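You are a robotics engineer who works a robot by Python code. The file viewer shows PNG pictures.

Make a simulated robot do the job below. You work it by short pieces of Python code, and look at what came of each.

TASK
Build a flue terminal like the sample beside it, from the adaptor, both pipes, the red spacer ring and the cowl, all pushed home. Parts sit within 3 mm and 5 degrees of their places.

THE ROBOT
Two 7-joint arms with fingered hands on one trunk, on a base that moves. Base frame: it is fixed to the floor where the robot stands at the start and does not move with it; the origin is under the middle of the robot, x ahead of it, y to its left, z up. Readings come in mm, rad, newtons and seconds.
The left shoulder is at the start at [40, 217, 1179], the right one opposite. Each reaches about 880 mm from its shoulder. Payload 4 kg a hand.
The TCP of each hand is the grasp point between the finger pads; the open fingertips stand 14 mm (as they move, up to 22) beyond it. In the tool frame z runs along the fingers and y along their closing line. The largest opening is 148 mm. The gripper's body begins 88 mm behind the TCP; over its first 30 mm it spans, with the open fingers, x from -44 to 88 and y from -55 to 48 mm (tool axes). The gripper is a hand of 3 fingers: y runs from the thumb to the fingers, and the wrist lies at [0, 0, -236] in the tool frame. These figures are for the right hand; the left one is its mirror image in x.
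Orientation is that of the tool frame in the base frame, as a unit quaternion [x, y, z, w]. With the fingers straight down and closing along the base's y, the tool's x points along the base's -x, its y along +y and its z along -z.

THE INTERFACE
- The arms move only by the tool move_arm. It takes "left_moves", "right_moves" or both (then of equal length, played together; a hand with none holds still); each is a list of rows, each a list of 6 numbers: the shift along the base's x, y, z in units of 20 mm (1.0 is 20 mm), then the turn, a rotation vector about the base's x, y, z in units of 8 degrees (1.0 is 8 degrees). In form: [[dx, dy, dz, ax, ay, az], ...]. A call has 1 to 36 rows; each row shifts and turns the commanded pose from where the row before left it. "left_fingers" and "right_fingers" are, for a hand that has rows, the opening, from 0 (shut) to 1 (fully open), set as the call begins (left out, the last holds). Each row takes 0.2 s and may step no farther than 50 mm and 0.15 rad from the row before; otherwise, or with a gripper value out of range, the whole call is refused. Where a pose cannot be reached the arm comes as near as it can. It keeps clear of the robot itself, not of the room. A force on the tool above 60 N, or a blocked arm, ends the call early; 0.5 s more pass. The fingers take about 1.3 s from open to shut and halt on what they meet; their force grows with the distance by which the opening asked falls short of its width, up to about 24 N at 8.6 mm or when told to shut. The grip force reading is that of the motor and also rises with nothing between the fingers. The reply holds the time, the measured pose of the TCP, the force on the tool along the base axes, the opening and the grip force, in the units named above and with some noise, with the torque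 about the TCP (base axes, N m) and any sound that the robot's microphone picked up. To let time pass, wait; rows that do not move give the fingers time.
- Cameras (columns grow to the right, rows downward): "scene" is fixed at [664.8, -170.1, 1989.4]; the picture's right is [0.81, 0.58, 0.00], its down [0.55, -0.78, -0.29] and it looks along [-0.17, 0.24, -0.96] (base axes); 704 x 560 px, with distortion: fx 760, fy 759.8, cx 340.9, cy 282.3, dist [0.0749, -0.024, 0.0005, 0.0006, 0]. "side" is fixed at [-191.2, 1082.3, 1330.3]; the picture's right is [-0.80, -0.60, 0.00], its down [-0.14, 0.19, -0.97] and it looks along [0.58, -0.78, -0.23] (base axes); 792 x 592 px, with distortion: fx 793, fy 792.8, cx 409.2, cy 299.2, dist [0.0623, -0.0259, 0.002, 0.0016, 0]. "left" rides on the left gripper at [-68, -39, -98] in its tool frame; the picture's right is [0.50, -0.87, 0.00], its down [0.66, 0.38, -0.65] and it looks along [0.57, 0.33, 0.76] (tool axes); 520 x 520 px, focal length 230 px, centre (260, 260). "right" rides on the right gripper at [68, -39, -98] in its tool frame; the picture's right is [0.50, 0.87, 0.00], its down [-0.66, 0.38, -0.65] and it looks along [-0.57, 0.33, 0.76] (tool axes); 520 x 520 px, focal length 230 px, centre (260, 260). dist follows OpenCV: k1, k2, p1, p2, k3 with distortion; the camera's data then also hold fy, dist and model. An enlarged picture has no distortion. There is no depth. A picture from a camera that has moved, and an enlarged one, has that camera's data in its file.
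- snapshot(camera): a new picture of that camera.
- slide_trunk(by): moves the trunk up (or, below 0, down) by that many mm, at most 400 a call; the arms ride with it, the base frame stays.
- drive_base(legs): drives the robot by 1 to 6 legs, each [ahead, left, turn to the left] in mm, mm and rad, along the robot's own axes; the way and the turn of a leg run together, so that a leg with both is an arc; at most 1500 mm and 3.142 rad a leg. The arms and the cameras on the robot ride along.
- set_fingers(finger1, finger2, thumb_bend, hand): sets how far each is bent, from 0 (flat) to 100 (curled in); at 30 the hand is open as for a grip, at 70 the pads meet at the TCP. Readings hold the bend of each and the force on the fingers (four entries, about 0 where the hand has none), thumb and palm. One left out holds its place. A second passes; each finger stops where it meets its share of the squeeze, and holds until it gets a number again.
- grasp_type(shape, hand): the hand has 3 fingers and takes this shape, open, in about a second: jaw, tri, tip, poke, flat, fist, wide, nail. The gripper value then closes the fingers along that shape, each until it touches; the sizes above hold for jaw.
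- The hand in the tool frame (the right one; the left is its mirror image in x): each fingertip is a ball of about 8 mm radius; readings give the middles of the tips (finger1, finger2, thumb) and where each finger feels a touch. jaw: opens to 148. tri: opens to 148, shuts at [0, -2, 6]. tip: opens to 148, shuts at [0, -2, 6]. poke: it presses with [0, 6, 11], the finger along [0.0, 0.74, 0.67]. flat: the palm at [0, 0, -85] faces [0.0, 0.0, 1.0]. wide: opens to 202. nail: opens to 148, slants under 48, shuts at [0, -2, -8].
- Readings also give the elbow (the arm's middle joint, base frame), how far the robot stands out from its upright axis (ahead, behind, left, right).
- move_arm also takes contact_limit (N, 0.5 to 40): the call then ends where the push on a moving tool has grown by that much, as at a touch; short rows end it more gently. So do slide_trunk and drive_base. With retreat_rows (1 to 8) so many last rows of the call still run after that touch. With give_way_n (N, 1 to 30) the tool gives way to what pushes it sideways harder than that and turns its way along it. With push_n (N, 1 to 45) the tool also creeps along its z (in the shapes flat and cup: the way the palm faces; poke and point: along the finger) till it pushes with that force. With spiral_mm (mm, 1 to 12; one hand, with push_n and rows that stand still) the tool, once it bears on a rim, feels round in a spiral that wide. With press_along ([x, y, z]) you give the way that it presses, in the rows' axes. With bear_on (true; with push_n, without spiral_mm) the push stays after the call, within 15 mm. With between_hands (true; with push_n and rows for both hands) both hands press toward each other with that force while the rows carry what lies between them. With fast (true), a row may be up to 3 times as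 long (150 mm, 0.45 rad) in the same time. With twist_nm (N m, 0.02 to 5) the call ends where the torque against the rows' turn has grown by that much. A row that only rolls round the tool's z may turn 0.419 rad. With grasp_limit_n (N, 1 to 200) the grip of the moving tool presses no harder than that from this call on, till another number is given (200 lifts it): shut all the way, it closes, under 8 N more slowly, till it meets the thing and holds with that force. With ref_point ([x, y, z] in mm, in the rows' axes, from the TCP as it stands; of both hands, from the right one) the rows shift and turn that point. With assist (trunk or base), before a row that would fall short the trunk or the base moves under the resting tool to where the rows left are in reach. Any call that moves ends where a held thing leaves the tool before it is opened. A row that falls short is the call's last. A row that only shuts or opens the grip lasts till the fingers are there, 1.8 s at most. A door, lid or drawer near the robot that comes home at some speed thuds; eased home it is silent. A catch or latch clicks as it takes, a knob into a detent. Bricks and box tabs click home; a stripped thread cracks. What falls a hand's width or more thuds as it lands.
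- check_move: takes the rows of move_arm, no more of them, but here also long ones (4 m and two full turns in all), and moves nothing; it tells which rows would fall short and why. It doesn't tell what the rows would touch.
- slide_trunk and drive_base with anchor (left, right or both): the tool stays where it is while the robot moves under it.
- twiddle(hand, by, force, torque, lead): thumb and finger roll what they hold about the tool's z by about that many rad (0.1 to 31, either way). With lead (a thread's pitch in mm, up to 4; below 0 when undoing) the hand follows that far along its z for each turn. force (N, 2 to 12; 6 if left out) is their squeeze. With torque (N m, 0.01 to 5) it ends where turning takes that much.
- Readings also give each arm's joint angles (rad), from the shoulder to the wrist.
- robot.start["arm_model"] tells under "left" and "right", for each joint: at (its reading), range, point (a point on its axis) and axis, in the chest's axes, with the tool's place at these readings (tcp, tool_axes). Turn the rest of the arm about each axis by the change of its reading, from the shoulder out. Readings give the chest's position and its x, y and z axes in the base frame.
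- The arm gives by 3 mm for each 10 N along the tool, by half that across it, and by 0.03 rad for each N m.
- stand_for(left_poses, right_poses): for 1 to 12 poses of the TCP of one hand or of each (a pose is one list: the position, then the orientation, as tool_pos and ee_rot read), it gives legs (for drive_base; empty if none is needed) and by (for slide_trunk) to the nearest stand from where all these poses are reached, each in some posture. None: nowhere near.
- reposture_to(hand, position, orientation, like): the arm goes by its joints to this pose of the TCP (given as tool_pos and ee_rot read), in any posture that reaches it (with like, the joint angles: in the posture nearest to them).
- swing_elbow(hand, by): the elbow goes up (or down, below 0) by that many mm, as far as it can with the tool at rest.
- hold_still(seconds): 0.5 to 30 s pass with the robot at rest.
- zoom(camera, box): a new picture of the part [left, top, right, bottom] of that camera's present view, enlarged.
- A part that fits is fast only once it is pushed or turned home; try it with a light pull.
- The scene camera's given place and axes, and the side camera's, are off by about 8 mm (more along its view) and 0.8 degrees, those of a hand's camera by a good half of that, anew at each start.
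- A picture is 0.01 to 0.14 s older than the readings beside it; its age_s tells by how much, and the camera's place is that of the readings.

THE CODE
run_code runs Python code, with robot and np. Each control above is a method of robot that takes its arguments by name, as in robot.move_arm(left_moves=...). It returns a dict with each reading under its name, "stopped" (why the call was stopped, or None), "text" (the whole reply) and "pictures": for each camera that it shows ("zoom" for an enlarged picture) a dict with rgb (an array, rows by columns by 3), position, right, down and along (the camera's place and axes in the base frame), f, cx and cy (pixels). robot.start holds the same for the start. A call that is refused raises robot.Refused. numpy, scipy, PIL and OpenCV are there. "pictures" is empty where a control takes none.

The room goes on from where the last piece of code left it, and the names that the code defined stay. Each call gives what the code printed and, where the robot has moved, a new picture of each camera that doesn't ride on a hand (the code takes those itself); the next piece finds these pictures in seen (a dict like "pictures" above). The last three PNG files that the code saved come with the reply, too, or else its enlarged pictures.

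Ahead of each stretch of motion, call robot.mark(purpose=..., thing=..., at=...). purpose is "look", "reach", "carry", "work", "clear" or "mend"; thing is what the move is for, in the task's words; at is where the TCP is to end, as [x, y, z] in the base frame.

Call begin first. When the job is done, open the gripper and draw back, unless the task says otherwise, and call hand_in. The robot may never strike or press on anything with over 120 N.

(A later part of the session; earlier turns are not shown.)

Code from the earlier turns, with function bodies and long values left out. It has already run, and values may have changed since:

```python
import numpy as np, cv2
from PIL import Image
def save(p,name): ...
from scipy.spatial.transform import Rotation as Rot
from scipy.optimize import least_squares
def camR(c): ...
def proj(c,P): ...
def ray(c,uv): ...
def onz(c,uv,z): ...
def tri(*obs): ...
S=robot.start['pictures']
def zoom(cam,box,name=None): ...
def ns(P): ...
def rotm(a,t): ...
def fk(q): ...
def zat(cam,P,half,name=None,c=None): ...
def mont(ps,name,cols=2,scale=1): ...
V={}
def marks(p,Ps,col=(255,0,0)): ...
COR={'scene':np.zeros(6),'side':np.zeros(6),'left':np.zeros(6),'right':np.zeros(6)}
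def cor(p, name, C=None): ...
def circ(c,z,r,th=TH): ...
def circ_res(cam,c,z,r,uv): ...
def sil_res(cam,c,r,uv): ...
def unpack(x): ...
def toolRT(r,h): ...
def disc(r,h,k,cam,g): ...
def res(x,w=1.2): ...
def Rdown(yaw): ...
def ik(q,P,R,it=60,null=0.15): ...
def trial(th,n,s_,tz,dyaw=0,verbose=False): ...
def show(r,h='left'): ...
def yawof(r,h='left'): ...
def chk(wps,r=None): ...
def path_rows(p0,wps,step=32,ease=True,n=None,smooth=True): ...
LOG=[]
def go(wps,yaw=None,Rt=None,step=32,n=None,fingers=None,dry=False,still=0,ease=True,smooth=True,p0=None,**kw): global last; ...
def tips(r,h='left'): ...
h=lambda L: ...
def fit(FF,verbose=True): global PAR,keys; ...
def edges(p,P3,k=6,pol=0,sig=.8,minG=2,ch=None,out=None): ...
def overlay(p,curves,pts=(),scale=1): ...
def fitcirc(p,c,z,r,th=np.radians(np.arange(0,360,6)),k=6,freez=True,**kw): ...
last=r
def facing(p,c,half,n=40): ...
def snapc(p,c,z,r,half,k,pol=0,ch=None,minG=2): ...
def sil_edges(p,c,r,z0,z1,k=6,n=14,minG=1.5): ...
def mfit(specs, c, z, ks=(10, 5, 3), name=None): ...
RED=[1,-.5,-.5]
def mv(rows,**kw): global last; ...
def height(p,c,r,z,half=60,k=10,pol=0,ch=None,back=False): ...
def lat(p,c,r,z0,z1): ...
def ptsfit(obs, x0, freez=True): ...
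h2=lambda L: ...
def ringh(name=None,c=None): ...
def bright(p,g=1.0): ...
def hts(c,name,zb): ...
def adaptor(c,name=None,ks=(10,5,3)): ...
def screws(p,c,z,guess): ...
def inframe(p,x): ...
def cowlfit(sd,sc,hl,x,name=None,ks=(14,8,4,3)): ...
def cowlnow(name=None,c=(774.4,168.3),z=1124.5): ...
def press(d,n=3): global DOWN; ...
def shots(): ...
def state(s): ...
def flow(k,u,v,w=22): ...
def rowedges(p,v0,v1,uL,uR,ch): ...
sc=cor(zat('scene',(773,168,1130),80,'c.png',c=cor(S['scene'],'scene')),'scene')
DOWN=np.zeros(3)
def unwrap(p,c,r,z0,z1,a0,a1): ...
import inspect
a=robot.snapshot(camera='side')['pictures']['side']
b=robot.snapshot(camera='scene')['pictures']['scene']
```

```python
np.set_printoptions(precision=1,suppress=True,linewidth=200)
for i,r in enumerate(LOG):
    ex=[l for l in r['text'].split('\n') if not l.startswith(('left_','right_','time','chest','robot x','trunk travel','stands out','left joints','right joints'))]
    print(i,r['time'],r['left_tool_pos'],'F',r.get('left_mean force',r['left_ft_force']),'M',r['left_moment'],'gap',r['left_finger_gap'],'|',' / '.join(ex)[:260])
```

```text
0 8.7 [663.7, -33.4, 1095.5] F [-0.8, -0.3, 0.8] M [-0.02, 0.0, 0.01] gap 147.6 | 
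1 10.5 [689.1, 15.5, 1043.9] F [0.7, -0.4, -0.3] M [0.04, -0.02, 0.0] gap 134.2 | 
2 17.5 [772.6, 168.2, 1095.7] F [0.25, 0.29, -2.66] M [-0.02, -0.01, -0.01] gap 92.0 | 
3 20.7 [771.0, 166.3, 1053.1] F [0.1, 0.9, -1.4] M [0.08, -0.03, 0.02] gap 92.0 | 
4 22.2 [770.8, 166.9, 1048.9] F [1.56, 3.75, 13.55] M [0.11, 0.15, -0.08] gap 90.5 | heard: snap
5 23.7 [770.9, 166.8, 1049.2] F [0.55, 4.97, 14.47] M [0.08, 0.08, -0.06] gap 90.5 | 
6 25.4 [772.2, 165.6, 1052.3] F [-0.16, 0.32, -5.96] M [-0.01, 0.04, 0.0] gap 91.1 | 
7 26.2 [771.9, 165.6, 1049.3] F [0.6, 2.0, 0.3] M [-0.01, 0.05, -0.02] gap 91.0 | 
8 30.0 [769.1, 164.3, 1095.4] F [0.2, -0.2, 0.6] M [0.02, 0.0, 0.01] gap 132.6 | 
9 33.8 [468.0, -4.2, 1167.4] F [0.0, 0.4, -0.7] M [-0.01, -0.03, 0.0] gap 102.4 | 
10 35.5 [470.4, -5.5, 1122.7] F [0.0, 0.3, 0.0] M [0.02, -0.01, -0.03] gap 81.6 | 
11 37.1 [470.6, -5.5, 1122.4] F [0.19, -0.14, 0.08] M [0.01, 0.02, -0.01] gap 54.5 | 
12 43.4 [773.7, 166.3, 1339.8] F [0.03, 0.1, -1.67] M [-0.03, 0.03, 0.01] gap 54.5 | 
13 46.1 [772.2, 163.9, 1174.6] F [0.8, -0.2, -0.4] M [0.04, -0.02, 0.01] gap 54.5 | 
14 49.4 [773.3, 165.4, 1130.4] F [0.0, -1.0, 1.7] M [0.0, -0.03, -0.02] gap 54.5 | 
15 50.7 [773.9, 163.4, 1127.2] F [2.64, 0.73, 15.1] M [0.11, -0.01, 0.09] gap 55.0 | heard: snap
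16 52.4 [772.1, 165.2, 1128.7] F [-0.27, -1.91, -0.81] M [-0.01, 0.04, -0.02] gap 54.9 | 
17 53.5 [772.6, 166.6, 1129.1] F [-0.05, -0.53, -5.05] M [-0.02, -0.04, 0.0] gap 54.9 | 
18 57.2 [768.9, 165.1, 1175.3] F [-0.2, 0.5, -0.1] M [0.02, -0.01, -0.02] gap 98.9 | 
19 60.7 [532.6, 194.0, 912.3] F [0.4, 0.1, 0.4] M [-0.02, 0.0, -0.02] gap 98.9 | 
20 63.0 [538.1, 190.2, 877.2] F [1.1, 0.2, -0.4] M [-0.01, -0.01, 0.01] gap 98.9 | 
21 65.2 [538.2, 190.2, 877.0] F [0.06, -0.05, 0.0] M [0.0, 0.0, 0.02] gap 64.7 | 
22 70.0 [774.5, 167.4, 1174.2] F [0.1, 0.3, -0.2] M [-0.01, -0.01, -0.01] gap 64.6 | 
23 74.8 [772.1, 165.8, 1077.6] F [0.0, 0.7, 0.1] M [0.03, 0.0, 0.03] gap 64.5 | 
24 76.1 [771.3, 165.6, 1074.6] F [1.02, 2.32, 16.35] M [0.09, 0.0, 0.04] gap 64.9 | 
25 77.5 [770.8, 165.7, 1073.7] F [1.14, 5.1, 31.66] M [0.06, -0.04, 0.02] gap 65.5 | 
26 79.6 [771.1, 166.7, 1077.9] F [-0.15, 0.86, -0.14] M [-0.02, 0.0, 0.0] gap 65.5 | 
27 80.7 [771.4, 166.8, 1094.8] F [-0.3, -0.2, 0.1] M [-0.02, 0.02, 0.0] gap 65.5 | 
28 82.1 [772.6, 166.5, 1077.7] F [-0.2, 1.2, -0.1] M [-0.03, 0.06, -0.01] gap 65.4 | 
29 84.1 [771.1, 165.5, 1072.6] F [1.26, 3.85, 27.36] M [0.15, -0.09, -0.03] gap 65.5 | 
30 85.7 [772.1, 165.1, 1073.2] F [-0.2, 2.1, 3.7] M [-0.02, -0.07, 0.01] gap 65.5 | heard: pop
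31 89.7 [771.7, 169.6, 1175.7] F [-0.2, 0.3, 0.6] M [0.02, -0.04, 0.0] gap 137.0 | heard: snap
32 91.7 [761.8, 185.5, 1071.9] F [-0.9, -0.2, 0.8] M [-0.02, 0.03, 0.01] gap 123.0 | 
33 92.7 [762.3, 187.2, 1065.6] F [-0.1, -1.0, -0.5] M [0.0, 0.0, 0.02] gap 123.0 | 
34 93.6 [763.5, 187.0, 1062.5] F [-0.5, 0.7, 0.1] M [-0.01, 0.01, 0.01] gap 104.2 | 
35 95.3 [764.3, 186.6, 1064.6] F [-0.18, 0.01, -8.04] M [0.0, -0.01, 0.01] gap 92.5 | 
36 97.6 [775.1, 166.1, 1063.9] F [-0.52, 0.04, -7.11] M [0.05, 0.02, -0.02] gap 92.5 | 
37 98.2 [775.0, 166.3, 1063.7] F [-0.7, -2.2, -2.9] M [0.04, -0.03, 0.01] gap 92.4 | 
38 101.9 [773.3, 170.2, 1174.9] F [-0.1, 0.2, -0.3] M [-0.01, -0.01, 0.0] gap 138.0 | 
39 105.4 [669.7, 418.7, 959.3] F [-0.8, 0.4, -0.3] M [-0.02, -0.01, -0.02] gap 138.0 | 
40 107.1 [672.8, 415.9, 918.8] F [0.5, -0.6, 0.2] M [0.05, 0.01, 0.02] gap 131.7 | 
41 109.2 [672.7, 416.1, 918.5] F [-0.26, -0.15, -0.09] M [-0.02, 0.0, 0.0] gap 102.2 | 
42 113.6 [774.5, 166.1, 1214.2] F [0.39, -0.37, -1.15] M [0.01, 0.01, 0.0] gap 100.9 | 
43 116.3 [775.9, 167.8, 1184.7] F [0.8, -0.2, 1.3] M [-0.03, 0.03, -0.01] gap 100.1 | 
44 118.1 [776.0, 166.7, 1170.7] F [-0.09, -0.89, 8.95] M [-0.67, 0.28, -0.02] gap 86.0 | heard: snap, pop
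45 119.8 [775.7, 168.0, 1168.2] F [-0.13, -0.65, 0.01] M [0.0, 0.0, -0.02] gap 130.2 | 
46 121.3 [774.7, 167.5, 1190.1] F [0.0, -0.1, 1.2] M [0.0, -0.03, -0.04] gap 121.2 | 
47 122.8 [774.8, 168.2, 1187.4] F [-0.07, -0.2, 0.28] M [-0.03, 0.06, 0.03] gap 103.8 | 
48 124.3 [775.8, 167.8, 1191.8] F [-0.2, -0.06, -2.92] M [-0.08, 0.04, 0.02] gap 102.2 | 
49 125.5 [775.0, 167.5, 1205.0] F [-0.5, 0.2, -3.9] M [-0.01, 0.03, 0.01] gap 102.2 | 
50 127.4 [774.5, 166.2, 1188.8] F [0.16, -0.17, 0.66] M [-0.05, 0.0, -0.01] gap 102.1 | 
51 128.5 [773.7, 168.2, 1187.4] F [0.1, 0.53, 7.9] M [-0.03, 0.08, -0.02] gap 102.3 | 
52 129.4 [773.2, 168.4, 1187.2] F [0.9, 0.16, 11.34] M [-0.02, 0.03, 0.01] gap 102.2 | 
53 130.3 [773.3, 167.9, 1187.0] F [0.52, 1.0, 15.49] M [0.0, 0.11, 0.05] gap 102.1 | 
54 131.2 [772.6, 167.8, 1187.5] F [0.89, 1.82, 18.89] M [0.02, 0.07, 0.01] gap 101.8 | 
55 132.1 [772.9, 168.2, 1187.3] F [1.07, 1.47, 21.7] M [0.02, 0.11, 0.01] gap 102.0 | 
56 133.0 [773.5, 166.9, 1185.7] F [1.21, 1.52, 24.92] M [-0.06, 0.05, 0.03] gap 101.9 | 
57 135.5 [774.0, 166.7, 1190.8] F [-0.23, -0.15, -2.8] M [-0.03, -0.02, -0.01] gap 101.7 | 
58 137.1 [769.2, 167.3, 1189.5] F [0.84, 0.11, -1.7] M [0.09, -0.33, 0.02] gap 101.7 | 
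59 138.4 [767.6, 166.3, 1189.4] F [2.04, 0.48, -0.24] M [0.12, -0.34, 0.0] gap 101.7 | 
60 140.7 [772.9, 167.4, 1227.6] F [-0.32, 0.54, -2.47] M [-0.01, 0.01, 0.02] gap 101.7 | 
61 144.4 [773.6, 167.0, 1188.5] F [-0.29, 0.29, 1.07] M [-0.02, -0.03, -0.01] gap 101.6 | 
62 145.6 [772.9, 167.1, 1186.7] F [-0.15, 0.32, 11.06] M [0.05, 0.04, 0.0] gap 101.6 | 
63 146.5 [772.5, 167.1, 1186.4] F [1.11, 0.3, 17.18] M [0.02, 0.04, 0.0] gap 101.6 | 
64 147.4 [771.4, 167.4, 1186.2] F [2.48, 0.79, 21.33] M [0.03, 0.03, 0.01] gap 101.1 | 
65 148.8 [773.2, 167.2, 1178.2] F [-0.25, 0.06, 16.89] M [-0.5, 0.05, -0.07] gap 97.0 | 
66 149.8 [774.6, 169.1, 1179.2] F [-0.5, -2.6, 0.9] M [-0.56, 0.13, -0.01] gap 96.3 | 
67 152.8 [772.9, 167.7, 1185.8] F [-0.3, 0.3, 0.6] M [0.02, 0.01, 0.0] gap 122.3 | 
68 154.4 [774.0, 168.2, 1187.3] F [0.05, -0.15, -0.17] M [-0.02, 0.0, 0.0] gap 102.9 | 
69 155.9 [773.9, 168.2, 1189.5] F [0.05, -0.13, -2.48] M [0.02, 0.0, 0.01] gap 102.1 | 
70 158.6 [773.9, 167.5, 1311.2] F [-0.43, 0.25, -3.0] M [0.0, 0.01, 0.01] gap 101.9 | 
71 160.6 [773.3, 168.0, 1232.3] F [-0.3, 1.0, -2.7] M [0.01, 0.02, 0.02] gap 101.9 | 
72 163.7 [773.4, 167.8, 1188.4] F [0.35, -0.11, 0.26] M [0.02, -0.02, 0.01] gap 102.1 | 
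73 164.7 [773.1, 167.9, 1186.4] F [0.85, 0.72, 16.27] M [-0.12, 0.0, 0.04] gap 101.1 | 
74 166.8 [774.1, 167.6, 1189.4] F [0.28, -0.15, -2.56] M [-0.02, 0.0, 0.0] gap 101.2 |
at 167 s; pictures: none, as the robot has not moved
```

```python
import types
def ispic(v): return isinstance(v,dict) and 'rgb' in v
out=[]
for k,v in list(globals().items()):
    if k.startswith('_'): continue
    if ispic(v): out.append((k,v['rgb'].shape[:2],round(float(v['f'])),np.round(v['position']).tolist(),v.get('time')))
    elif isinstance(v,dict) and v and all(ispic(x) for x in v.values()): out.append((k,'dict',list(v.keys())))
for o in out: print(o)
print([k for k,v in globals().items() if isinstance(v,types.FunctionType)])
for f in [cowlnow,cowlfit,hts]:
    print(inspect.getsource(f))
print(LOG[15]['text']); print(LOG[29]['text'])
```

```text
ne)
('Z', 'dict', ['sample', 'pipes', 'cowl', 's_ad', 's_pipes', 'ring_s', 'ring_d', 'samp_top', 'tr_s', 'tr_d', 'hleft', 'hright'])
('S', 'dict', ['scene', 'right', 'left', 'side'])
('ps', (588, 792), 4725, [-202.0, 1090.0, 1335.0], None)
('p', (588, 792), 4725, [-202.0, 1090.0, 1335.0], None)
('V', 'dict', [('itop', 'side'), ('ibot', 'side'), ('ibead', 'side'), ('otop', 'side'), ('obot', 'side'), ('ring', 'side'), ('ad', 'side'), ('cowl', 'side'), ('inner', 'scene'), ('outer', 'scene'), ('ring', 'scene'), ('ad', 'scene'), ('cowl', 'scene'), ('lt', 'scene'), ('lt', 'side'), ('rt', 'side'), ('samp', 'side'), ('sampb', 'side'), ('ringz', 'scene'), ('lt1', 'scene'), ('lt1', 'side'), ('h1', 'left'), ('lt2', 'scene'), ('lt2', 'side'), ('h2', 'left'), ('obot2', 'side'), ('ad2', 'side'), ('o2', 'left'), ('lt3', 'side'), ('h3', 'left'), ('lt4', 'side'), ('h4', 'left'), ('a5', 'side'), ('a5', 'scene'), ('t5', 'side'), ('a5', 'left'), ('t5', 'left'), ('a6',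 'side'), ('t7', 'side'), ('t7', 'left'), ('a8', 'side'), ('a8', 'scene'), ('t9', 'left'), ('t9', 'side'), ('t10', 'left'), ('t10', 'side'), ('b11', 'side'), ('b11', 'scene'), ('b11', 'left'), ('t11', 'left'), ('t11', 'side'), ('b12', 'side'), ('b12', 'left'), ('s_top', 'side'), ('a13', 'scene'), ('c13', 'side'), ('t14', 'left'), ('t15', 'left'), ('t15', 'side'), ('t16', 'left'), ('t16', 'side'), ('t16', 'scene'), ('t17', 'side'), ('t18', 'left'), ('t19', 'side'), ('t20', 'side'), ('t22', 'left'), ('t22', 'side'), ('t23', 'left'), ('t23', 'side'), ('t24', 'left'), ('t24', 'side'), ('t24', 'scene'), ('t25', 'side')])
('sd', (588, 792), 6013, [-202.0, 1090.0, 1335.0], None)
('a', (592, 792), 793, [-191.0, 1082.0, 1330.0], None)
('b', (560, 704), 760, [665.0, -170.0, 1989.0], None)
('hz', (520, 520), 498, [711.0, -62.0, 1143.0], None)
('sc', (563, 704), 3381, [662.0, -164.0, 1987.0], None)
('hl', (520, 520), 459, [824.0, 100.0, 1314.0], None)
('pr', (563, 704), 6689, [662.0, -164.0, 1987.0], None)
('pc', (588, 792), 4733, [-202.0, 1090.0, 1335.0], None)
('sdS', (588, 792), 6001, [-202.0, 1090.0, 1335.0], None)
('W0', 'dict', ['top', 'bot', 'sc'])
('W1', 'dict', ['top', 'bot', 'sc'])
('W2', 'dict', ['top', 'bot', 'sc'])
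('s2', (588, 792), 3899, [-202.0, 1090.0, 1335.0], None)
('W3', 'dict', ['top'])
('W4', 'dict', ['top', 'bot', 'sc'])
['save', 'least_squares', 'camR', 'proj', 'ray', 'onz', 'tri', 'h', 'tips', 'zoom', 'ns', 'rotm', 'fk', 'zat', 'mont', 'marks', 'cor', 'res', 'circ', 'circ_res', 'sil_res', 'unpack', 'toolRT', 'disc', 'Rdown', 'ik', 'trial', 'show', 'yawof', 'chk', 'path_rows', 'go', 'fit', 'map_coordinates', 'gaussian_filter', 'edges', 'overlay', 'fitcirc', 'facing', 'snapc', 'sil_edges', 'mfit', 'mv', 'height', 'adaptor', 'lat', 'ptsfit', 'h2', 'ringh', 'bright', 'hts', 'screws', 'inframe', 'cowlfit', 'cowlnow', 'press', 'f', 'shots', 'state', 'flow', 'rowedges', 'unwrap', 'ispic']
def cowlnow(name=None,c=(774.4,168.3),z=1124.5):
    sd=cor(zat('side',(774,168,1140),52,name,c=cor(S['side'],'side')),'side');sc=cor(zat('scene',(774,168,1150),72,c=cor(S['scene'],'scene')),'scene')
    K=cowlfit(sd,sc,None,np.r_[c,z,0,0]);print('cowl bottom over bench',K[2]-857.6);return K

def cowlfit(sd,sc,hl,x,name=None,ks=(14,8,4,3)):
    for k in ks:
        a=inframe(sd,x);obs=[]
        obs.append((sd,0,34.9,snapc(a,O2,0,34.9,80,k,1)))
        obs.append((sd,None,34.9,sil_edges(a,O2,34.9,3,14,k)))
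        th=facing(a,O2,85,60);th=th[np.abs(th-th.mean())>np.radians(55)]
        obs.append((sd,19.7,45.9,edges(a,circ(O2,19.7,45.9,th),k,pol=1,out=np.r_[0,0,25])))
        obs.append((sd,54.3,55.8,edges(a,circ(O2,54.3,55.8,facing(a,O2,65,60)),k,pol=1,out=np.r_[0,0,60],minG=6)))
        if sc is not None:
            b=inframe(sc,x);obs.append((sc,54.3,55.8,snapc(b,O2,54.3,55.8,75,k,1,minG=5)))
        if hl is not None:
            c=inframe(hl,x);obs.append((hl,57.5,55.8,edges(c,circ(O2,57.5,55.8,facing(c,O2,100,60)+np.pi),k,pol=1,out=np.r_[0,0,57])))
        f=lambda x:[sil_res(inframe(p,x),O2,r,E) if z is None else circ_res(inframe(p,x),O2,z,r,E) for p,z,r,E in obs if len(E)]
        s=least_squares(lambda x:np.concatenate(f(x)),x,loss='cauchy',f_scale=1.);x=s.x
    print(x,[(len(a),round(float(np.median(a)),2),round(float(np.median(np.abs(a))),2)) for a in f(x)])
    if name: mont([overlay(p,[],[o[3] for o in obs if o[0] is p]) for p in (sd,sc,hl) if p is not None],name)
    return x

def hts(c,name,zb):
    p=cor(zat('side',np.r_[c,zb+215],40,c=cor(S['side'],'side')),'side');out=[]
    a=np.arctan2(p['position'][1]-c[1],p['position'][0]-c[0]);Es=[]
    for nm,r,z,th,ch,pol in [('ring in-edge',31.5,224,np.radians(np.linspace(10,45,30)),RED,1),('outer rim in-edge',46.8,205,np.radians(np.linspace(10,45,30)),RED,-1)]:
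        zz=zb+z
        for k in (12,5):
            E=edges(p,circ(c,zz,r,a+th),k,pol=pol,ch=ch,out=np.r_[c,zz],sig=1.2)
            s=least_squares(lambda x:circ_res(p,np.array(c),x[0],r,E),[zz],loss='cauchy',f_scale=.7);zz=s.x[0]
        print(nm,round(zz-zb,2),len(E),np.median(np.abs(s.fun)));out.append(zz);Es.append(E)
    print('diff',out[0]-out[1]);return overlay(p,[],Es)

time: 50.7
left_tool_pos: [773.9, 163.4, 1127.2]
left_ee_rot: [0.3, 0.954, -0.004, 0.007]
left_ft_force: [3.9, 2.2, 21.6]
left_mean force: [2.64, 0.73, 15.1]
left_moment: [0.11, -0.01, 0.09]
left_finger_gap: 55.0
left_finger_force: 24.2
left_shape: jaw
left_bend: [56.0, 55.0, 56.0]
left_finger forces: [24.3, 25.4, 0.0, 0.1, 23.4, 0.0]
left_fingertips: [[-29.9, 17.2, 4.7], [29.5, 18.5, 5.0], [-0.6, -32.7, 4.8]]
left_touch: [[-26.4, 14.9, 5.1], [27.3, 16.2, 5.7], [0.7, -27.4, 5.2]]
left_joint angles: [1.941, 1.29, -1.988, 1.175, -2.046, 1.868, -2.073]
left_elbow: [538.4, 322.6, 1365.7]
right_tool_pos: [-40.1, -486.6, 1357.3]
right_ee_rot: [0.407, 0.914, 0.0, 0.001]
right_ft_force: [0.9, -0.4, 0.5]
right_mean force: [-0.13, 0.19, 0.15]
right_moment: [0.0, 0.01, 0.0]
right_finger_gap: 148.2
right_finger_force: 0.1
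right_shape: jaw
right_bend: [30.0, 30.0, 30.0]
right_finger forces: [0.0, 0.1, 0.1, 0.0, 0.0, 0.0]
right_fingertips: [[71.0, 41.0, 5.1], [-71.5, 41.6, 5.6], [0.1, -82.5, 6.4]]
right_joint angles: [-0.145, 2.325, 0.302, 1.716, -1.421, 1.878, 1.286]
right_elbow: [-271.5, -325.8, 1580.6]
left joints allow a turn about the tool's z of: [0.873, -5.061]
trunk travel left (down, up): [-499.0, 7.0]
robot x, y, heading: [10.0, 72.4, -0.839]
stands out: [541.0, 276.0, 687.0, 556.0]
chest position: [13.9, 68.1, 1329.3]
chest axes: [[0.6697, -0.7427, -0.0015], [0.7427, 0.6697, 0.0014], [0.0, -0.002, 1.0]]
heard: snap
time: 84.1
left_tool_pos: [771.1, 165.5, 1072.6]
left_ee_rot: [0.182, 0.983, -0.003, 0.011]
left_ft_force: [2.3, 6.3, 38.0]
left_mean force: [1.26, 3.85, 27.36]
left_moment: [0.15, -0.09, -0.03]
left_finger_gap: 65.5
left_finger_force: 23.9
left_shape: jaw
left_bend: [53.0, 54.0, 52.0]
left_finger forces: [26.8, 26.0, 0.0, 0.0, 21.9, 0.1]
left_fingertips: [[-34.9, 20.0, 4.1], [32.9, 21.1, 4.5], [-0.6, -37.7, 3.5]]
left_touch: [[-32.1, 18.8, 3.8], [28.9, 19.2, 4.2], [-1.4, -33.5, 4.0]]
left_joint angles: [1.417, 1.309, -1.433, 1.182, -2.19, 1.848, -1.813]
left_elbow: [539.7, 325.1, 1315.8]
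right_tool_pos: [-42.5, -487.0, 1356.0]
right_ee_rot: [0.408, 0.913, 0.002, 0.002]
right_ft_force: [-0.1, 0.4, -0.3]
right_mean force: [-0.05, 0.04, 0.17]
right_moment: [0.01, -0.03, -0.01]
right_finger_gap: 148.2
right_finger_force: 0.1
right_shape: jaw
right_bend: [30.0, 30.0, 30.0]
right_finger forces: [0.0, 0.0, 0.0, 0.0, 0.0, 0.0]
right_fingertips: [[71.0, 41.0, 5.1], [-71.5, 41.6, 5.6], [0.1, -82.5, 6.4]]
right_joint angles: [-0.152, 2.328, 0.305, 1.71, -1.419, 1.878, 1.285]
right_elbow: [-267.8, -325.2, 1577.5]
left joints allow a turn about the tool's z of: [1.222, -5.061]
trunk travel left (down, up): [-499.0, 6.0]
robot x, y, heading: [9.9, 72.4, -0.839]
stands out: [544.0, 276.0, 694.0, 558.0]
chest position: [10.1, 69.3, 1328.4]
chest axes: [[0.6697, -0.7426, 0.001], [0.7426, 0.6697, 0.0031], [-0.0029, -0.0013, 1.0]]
at 167 s; pictures: none, as the robot has not moved
```

```python
C=np.array([773.45,168.24])
p1=cor(zat('side',(774,168,1095),42,'p1.png',c=cor(S['side'],'side')),'side')
p2=cor(zat('side',(774,168,1230),70,'p2.png',c=cor(S['side'],'side')),'side')
p3=cor(zat('scene',(774,168,1090),60,c=cor(S['scene'],'scene')),'scene')
def az_marks(p,z,r,step=15):
    im=p['rgb'].copy()
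    for a in range(0,360,step):
        u,v=proj(p,np.r_[C+r*np.array([np.cos(np.radians(a)),np.sin(np.radians(a))]),z])[0]
        cv2.circle(im,(int(u),int(v)),2,(0,255,0),-1);cv2.putText(im,str(a),(int(u)+2,int(v)-3),0,0.4,(255,255,0),1)
    return im
Image.fromarray(az_marks(p1,1085.6,46)).save('p1.png');Image.fromarray(az_marks(p3,1085.6,46)).save('p3.png')
```

```text
at 167 s; pictures: p2.png, p1.png, p3.png
```

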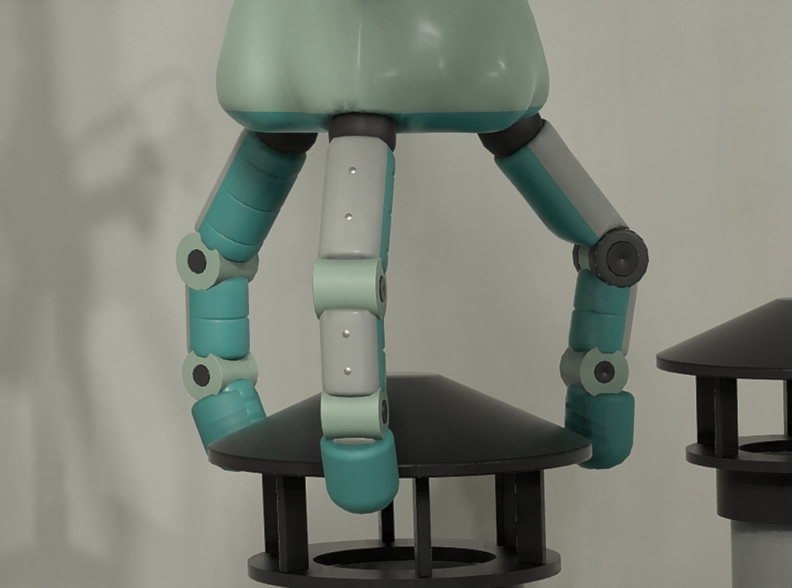

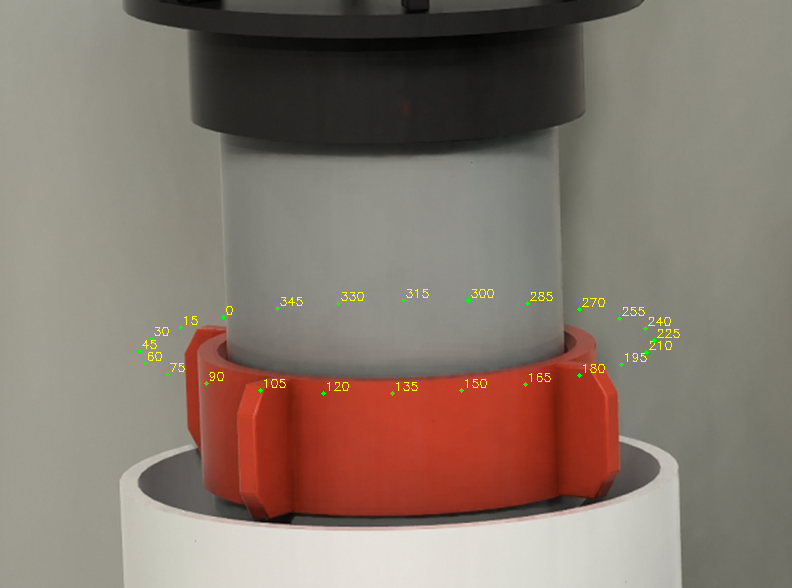

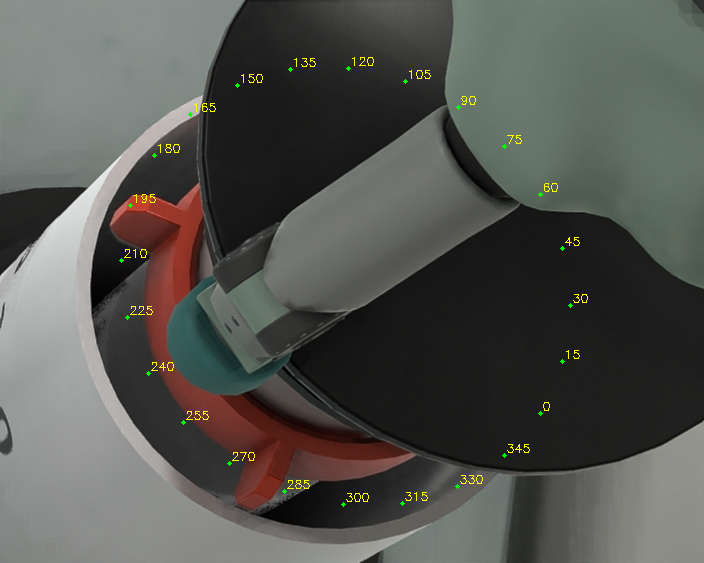

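```python
from scipy.interpolate import CubicSpline, PchipInterpolator
AZ=-40.
u_=np.array([np.cos(np.radians(AZ)),np.sin(np.radians(AZ)),0]);v_=np.array([-u_[1],u_[0],0]);Z_=np.array([0,0,1.])
C3=np.array([773.4,167.7,0])
def Rside(yaw,pitch):
    vv=np.array([-np.sin(np.radians(yaw)),np.cos(np.radians(yaw)),0])
    return Rot.from_rotvec(-np.radians(pitch)*vv).as_matrix()@Rdown(yaw)
print(np.round(Rside(AZ,90),2))
def handpts(r=(82,82,82)):
    P=[]
    for rr,a in zip(r,(150,30,270)):
        d=np.array([np.cos(np.radians(a)),np.sin(np.radians(a)),0]);k=(rr-10)/51.
        pl=[(36,-88),(42+25*k,-42-8*k),(20+44*k,-15-2*k),(rr,6)]
        for (r0,z0),(r1,z1) in zip(pl[:-1],pl[1:]):
            for t in np.linspace(0,1,6): P.append(np.r_[d[:2]*(r0+(r1-r0)*t),z0+(z1-z0)*t,10])
    for x in np.linspace(-44,44,5):
        for y in np.linspace(-55,48,5):
            for z in (-88,-118,-140): P.append([x,y,z,2])
    P.append([-68,-39,-98,25]);P.append([-88,-39,-88,3])
    return np.array(P)
prof=np.array([(50,z) for z in np.arange(900,1063,3)]+[(46,z) for z in np.arange(1063,1084,2)]+[(30,z) for z in np.arange(1084,1126,2)]+[(35,z) for z in np.arange(1126,1146,2)]+[(46,z) for z in np.arange(1146,1180,2)]+[(55.8,1180.5),(55.8,1183.7)]+[(55.8-45.3*t,1183.7+22.5*t) for t in np.linspace(0,1,20)]+[(r,1206.2) for r in (0,4,8)])
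def clearance(R,T,r=(82,82,82)):
    H=handpts(r);W=H[:,:3]@R.T+T;rr=np.hypot(W[:,0]-C3[0],W[:,1]-C3[1])
    d=np.hypot(np.maximum(rr[:,None]-prof[None,:,0],0),W[:,2:3]-prof[None,:,1]).min(1)-H[:,3]
    return d.min()
def rows_from(poses,R0,T0):
    rows=[]
    for R,T in poses:
        rows.append(np.r_[T-T0,np.degrees(Rot.from_matrix(R@R0.T).as_rotvec())]);R0,T0=R,T
    return np.array(rows)
# key: row index, d, l, z, yaw, pitch
key=np.array([[0,0,0,1187.5,-23.5,0],[3,-2,0,1207,-23.5,1],[6,-26,6,1229,-25,13],[9,-68,19,1221,-29,35],[12,-97,30,1180,-34,58],[15,-100,36,1133,-38,78],[18,-84,37.5,1109,-40,88],[21,-72,37.5,1106,-40,90]])
sp=PchipInterpolator(key[:,0],key[:,1:])
poses=[]
for i in range(1,22):
    d,l,z,y,pt=sp(i);T=C3+d*u_+l*v_+z*Z_;R=Rside(y,pt);poses.append((R,T));print(i,T,round(y),round(pt),round(clearance(R,T),1))
R0,T0=toolRT(last,'left')
rows=rows_from(poses,R0,T0);print(np.linalg.norm(rows[:,:3],axis=1).max(),np.linalg.norm(rows[:,3:],axis=1).max())
fin=np.array([np.r_[66*u_,0,0,0],np.r_[-5*v_,0,0,0],[0,0,-20,0,0,0]])
print(robot.check_move(left_moves=(np.vstack([rows,fin])/[20,20,20,8,8,8]).tolist())['text'])
```

```text
[[-0.   0.6  0.8]
 [ 0.   0.8 -0.6]
 [-1.   0.  -0. ]]
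1 [ 773.2  167.9 1193.7] -24 0 16.4
2 [ 772.7  168.3 1200.2] -24 0 17.9
3 [ 771.9  169.  1207. ] -24 1 20.9
4 [ 769.   172.6 1215.8] -24 3 25.2
5 [ 763.6  180.2 1224.8] -24 8 30.5
6 [ 757.3  189.  1229. ] -25 13 33.0
7 [ 749.9  200.1 1227.9] -26 19 31.5
8 [ 741.1  213.7 1225.1] -27 27 30.0
9 [ 733.5  226.  1221. ] -29 35 29.3
10 [ 726.8  236.9 1211.6] -31 43 27.5
11 [ 720.8  246.9 1196.1] -32 51 28.1
12 [ 718.4  253.  1180. ] -34 58 32.1
13 [ 718.8  256.  1163.7] -35 65 37.8
14 [ 719.4  258.3 1146.6] -37 72 45.0
15 [ 719.9  259.6 1133. ] -38 78 47.9
16 [ 722.8  258.1 1122.5] -39 82 48.1
17 [ 728.3  254.2 1113.7] -40 86 45.7
18 [ 733.2  250.4 1109. ] -40 88 40.8
19 [ 736.5  247.6 1107.4] -40 89 36.8
20 [ 739.6  245.  1106.4] -40 90 33.4
21 [ 742.3  242.7 1106. ] -40 90 30.7
19.404867947053464 8.032635915019323
every row is in reach
left fingertips at the last pose, as now bent (base frame): [[814.0, 216.0, 1139.0], [813.0, 215.0, 1036.0], [755.0, 146.0, 1087.0]]
at 167 s; pictures: scene, side
```

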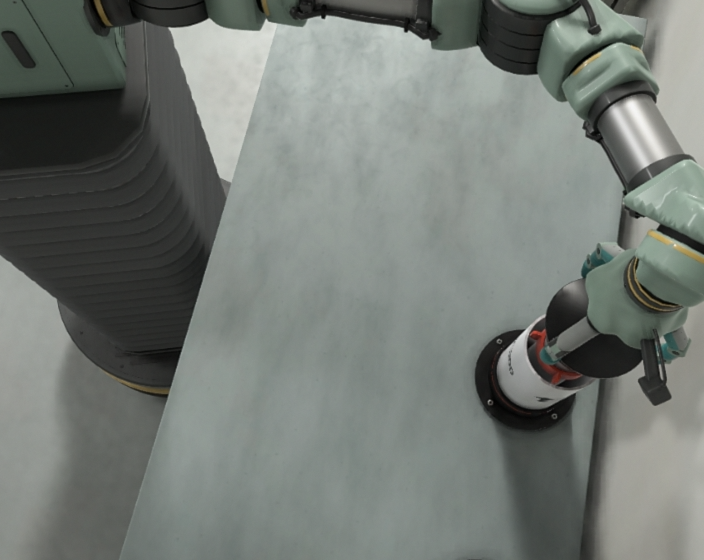

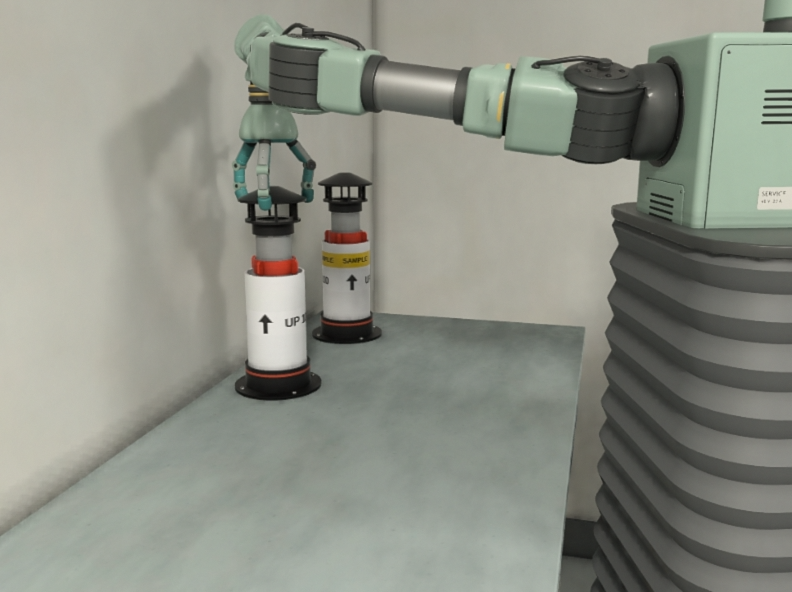

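```python
robot.mark(purpose='mend',thing='inner pipe',at=[742.3,242.7,1106.0])
mv([[-0.2,0,-1.8],[-0.2,0,-1.6]])
R0,T0=toolRT(last,'left')
rows=rows_from(poses,R0,T0)
rows=np.vstack([np.zeros((3,6)),rows])
mv(rows,left_fingers=1.0)
hl=robot.snapshot(camera='left')['pictures']['left'];Image.fromarray(hl['rgb']).save('hl.png')
```

```text
stopped None t 167.5
{'tool_pos': [773.3, 167.6, 1188.3], 'ee_rot': [0.205, 0.979, -0.001, 0.002], 'ft_force': [0.2, 0.0, -1.8], 'moment': [-0.02, -0.04, 0.04], 'finger_gap': 101.2, 'finger_force': 23.8, 'shape': 'jaw', 'bend': [42.0, 43.0, 43.0], 'finger forces': [21.2, 20.8, 0.0, 0.0, 21.8, 0.0], 'fingertips': [[-51.9, 30.4, 6.6], [51.1, 29.2, 5.5], [-0.3, -61.3, 6.6]], 'touch': [[-47.6, 27.2, 6.0], [46.9, 26.1, 5.7], [-0.6, -57.0, 4.3]], 'joint angles': [1.976, 1.278, -1.815, 1.14, -2.278, 2.162, -2.049], 'elbow': [540.0, 319.5, 1377.0]}
chest [17.9, 68.1, 1328.5] [9.9, 72.4, -0.839] [-500.0, 5.0]
  > left joints allow a turn about the tool's z of: [1.047, -5.236]
stopped None t 174.2
{'tool_pos': [741.8, 242.5, 1105.7], 'ee_rot': [0.242, 0.666, -0.243, 0.663], 'ft_force': [-0.7, -1.0, 0.4], 'moment': [-0.01, 0.02, 0.0], 'finger_gap': 147.7, 'finger_force': 0.0, 'shape': 'jaw', 'bend': [30.0, 30.0, 30.0], 'finger forces': [0.0, 0.0, 0.0, 0.1, 0.0, 0.0], 'fingertips': [[-71.0, 40.4, 5.4], [71.6, 40.8, 6.1], [0.4, -81.3, 6.4]], 'joint angles': [2.646, 2.55, -2.197, 1.712, -1.351, 0.637, -2.868], 'elbow': [289.2, 427.0, 1065.0]}
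chest [14.9, 70.0, 1328.7] [9.9, 72.4, -0.839] [-500.0, 5.0]
  > left joints allow a turn about the tool's z of: [0.175, -6.283]
at 174 s; pictures: scene, side, hl.png
```

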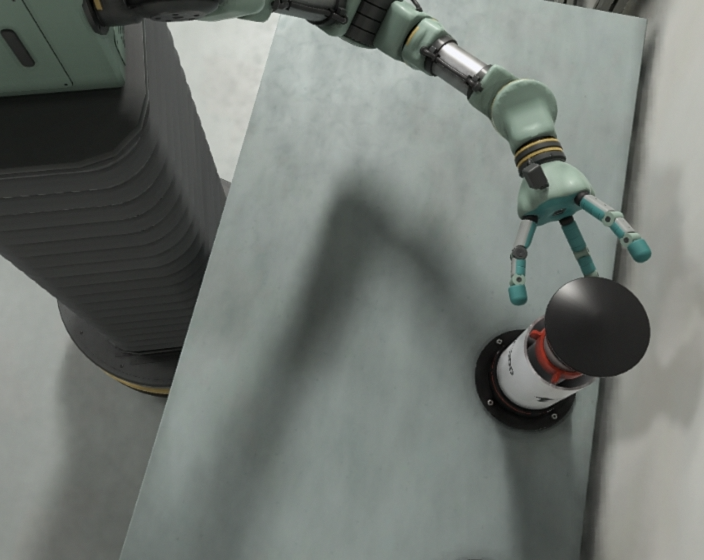

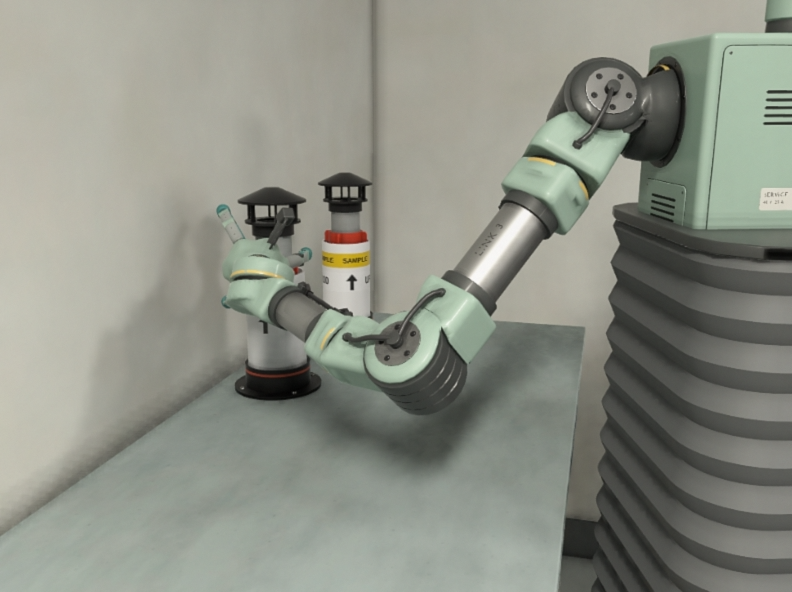

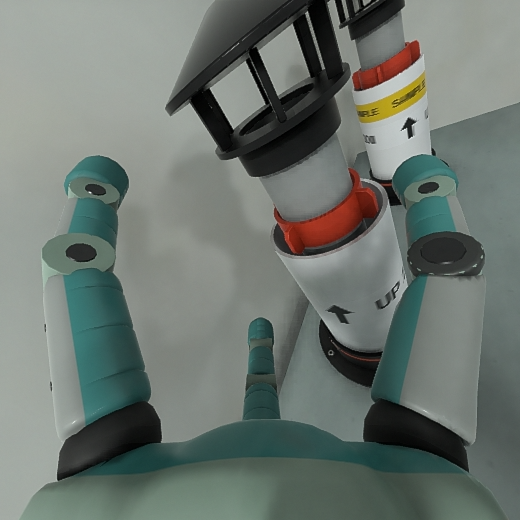

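```python
last=robot.set_fingers(finger1=68.5,finger2=68.5,hand='left');LOG.append(last);show(last)
print(tips(last))
sd=cor(zat('side',(774,168,1140),52,c=cor(S['side'],'side')),'side');sc=cor(zat('scene',(765,190,1130),80,c=cor(S['scene'],'scene')),'scene')
hl=robot.snapshot(camera='left')['pictures']['left']
mont([sd,sc],'m.png')
Image.fromarray(hl['rgb']).save('hl.png')
```

```text
stopped None t 175.6
{'tool_pos': [741.8, 242.4, 1105.6], 'ee_rot': [0.242, 0.665, -0.242, 0.664], 'ft_force': [0.6, 0.0, -0.3], 'mean force': [0.13, 0.08, 0.17], 'moment': [0.01, -0.01, 0.02], 'finger_gap': 78.7, 'finger_force': 0.1, 'shape': 'fingers', 'bend': [63.0, 62.0, 33.0], 'finger forces': [0.0, 0.1, 0.0, 0.1, 0.0, 0.0], 'fingertips': [[-18.5, 9.8, 8.2], [18.0, 9.5, 8.3], [0.4, -81.3, 6.4]], 'joint angles': [2.646, 2.55, -2.197, 1.712, -1.351, 0.637, -2.868], 'elbow': [289.2, 427.0, 1065.0]}
chest [15.0, 70.0, 1328.7] [9.9, 72.3, -0.839] [-500.0, 5.0]
[[ 754.4  244.6 1124.1]
 [ 754.2  244.3 1087.6]
 [ 694.4  176.  1105.2]]
at 176 s; pictures: scene, side, m.png, hl.png
```

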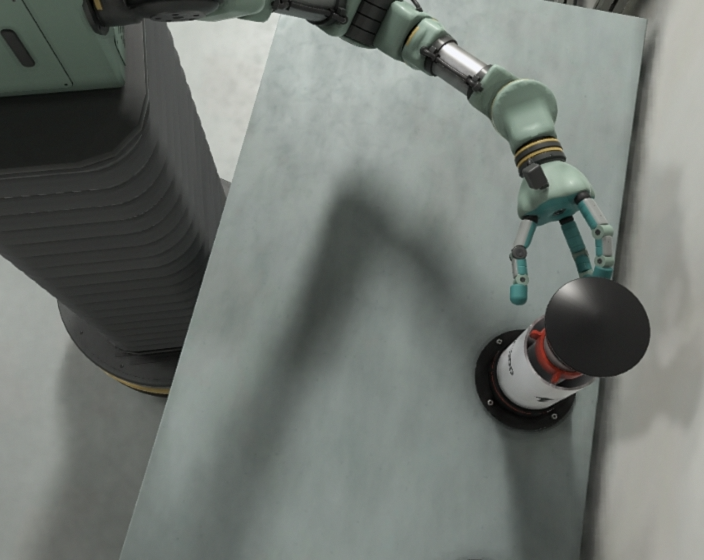

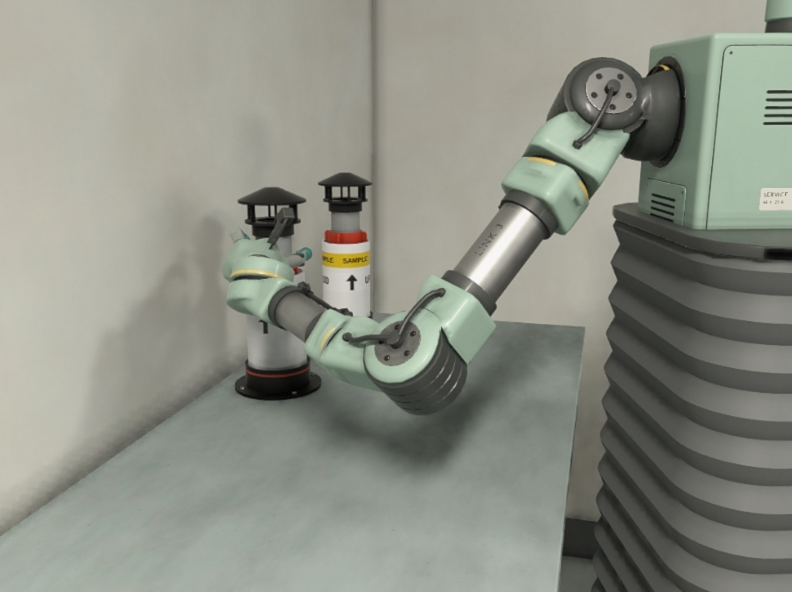

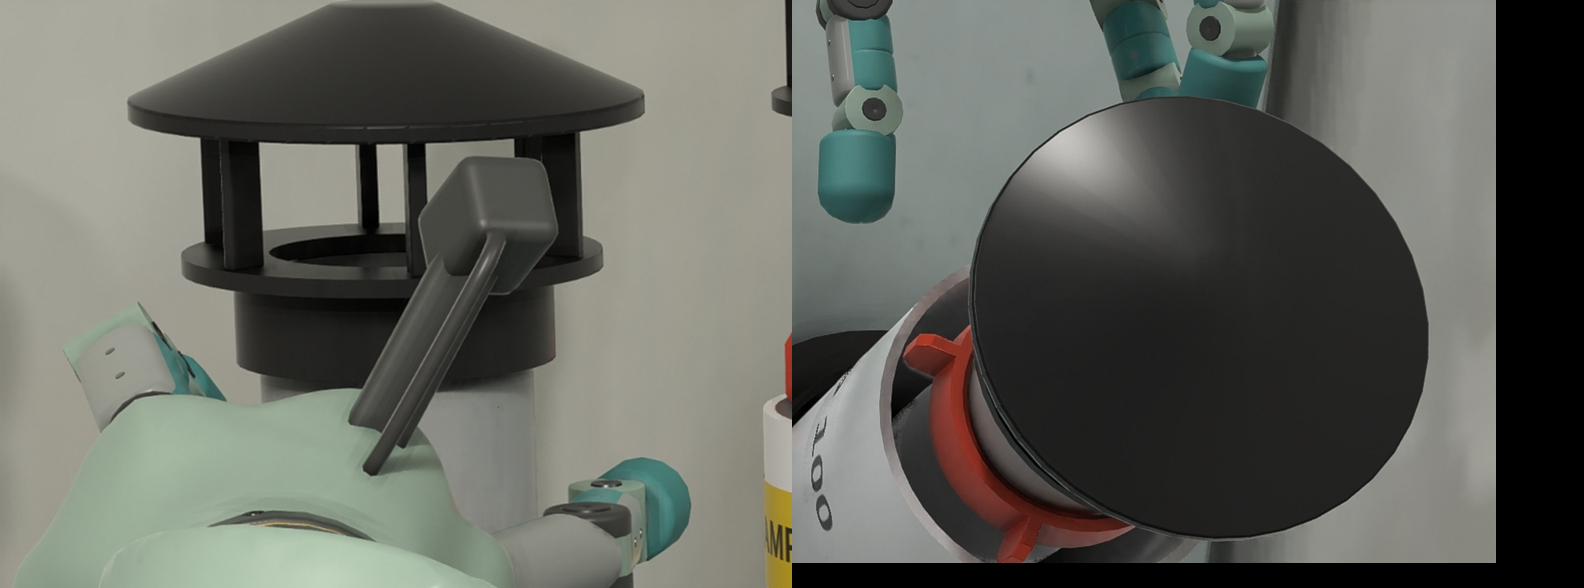

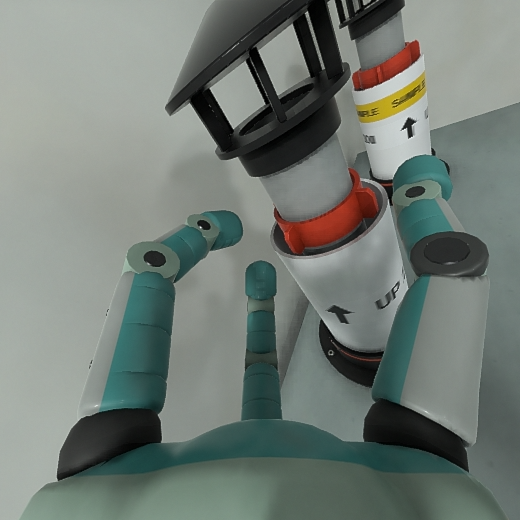

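```python
r=robot.snapshot(camera='left');print(r['text'][:1500])
K=cowlfit(sd,sc,None,np.r_[773.5,168.2,1126,0,0],name='m.png');print('cowl bottom over bench',K[2]-857.6)
print(COR.keys())
hl=cor(r['pictures']['left'],'left')
hz=cor(zat('left',(773.4,168,1110),95,c=hl),'left')
th=np.linspace(0,2*np.pi,90);cc=K[:2]
Image.fromarray(overlay(hz,[circ(cc,K[2],34.9,th),circ(cc,K[2]-42.3,35.4,th),circ(C,1062.6,50,th),circ(cc,K[2]+19.7,45.9,th)],scale=1.6)).save('hz.png')
```

```text
taken
[ 773.4  169.  1126.2   -0.2   -0.2] [(21, 0.5, 0.5), (28, 0.24, 0.24), (22, -1.28, 1.28), (42, -0.01, 0.27), (40, 0.03, 0.75)]
cowl bottom over bench 268.62176261256457
dict_keys(['scene', 'side', 'left', 'right'])
at 176 s; pictures: m.png, hz.png
```

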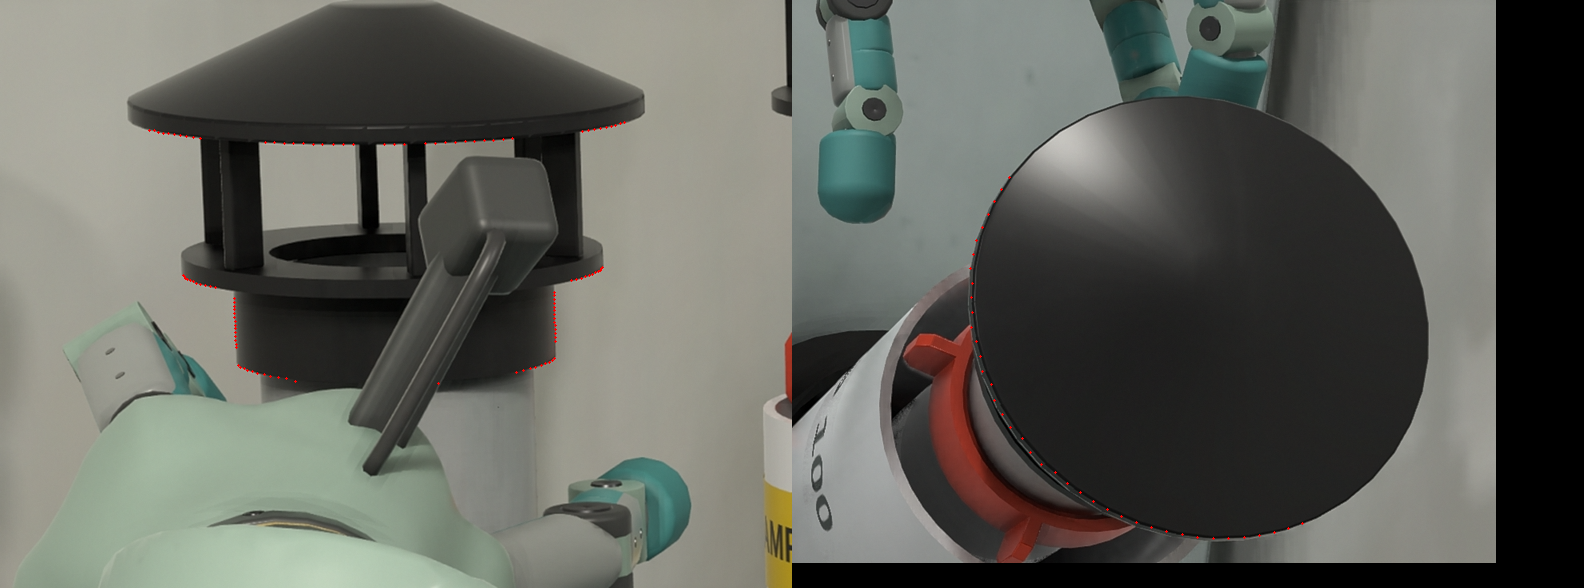

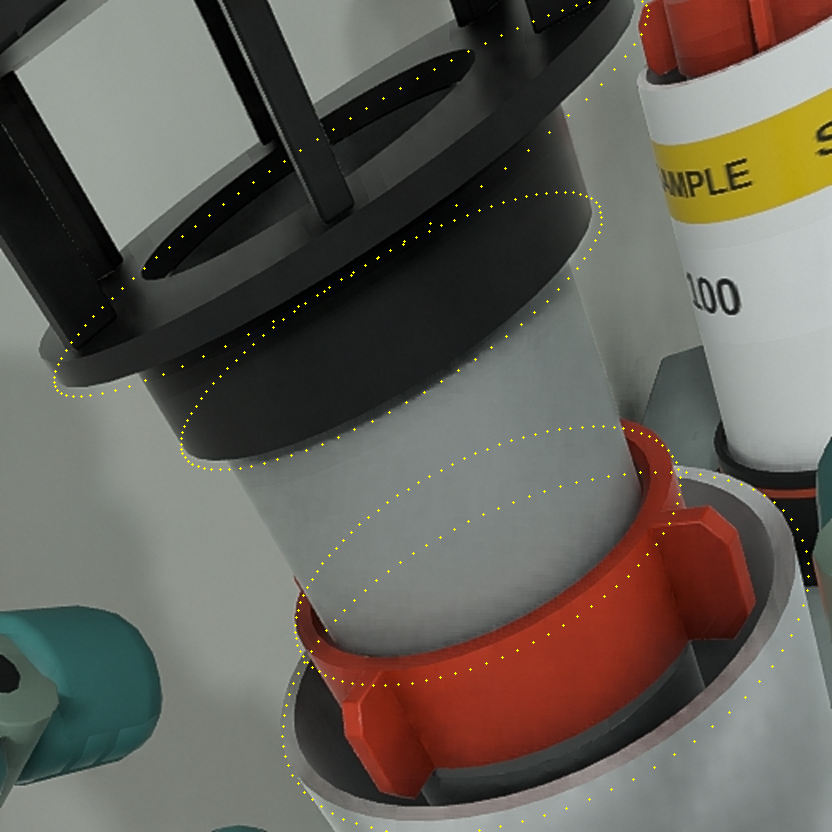

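```python
R0,T0=toolRT(last,'left')
hl=cor(robot.snapshot(camera='left')['pictures']['left'],'left')
im=hl['rgb'].copy()
for t in [[-18.5,9.8,8.2],[18,9.5,8.3],[0.4,-81.3,6.4],[-9,5,8],[9,5,8]]:
    P=R0@np.array(t)+T0;uu,vv=proj(hl,P)[0];dd=(P-hl['position'])@hl['along'];cv2.circle(im,(int(uu),int(vv)),int(230*8/dd),(255,255,0),1)
Image.fromarray(cv2.resize(im,None,fx=1.6,fy=1.6)).save('hl.png')
def handfit(hz,x,name=None):
    # x: centre x,y and collar-bottom z as the hand camera sees them
    x=np.array(x,float)
    for k in (16,8,4):
        c=x[:2];obs=[]
        obs.append((0,34.9,edges(hz,circ(c,x[2],34.9,facing(hz,c,60,60)),k,pol=1,out=np.r_[c,x[2]+10])))
        obs.append((None,34.9,sil_edges(hz,c,34.9,x[2]+2,x[2]+9,k)))
        obs.append((-42.3,31.5,edges(hz,circ(c,x[2]-42.3,31.5,facing(hz,c,55,60)),k,pol=1,ch=RED,out=np.r_[c,x[2]-30])))
        f=lambda x:[sil_res(hz,x[:2],r,E) if z is None else circ_res(hz,x[:2],x[2]+z,r,E) for z,r,E in obs if len(E)]
        x=least_squares(lambda x:np.concatenate(f(x)),x,loss='cauchy',f_scale=1.).x
    print(x,[(len(a),round(float(np.median(a)),2),round(float(np.median(np.abs(a))),2)) for a in f(x)])
    if name: Image.fromarray(overlay(hz,[],[o[2] for o in obs],scale=1.5)).save(name)
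    return x
X=handfit(hz,[773.4,169,1126.5],'hz.png')
print('in tool frame',R0.T@(X-T0), 'expected',R0.T@(np.r_[773.4,168.3,1126.2]-T0))
```

```text
[ 776.3  166.9 1126.4] [(44, 0.0, 0.25), (28, -0.26, 0.26), (60, 0.05, 0.24)]
in tool frame [-20.9 -35.6  74.9] expected [-20.7 -36.4  71.8]
at 176 s; pictures: hl.png, hz.png
```

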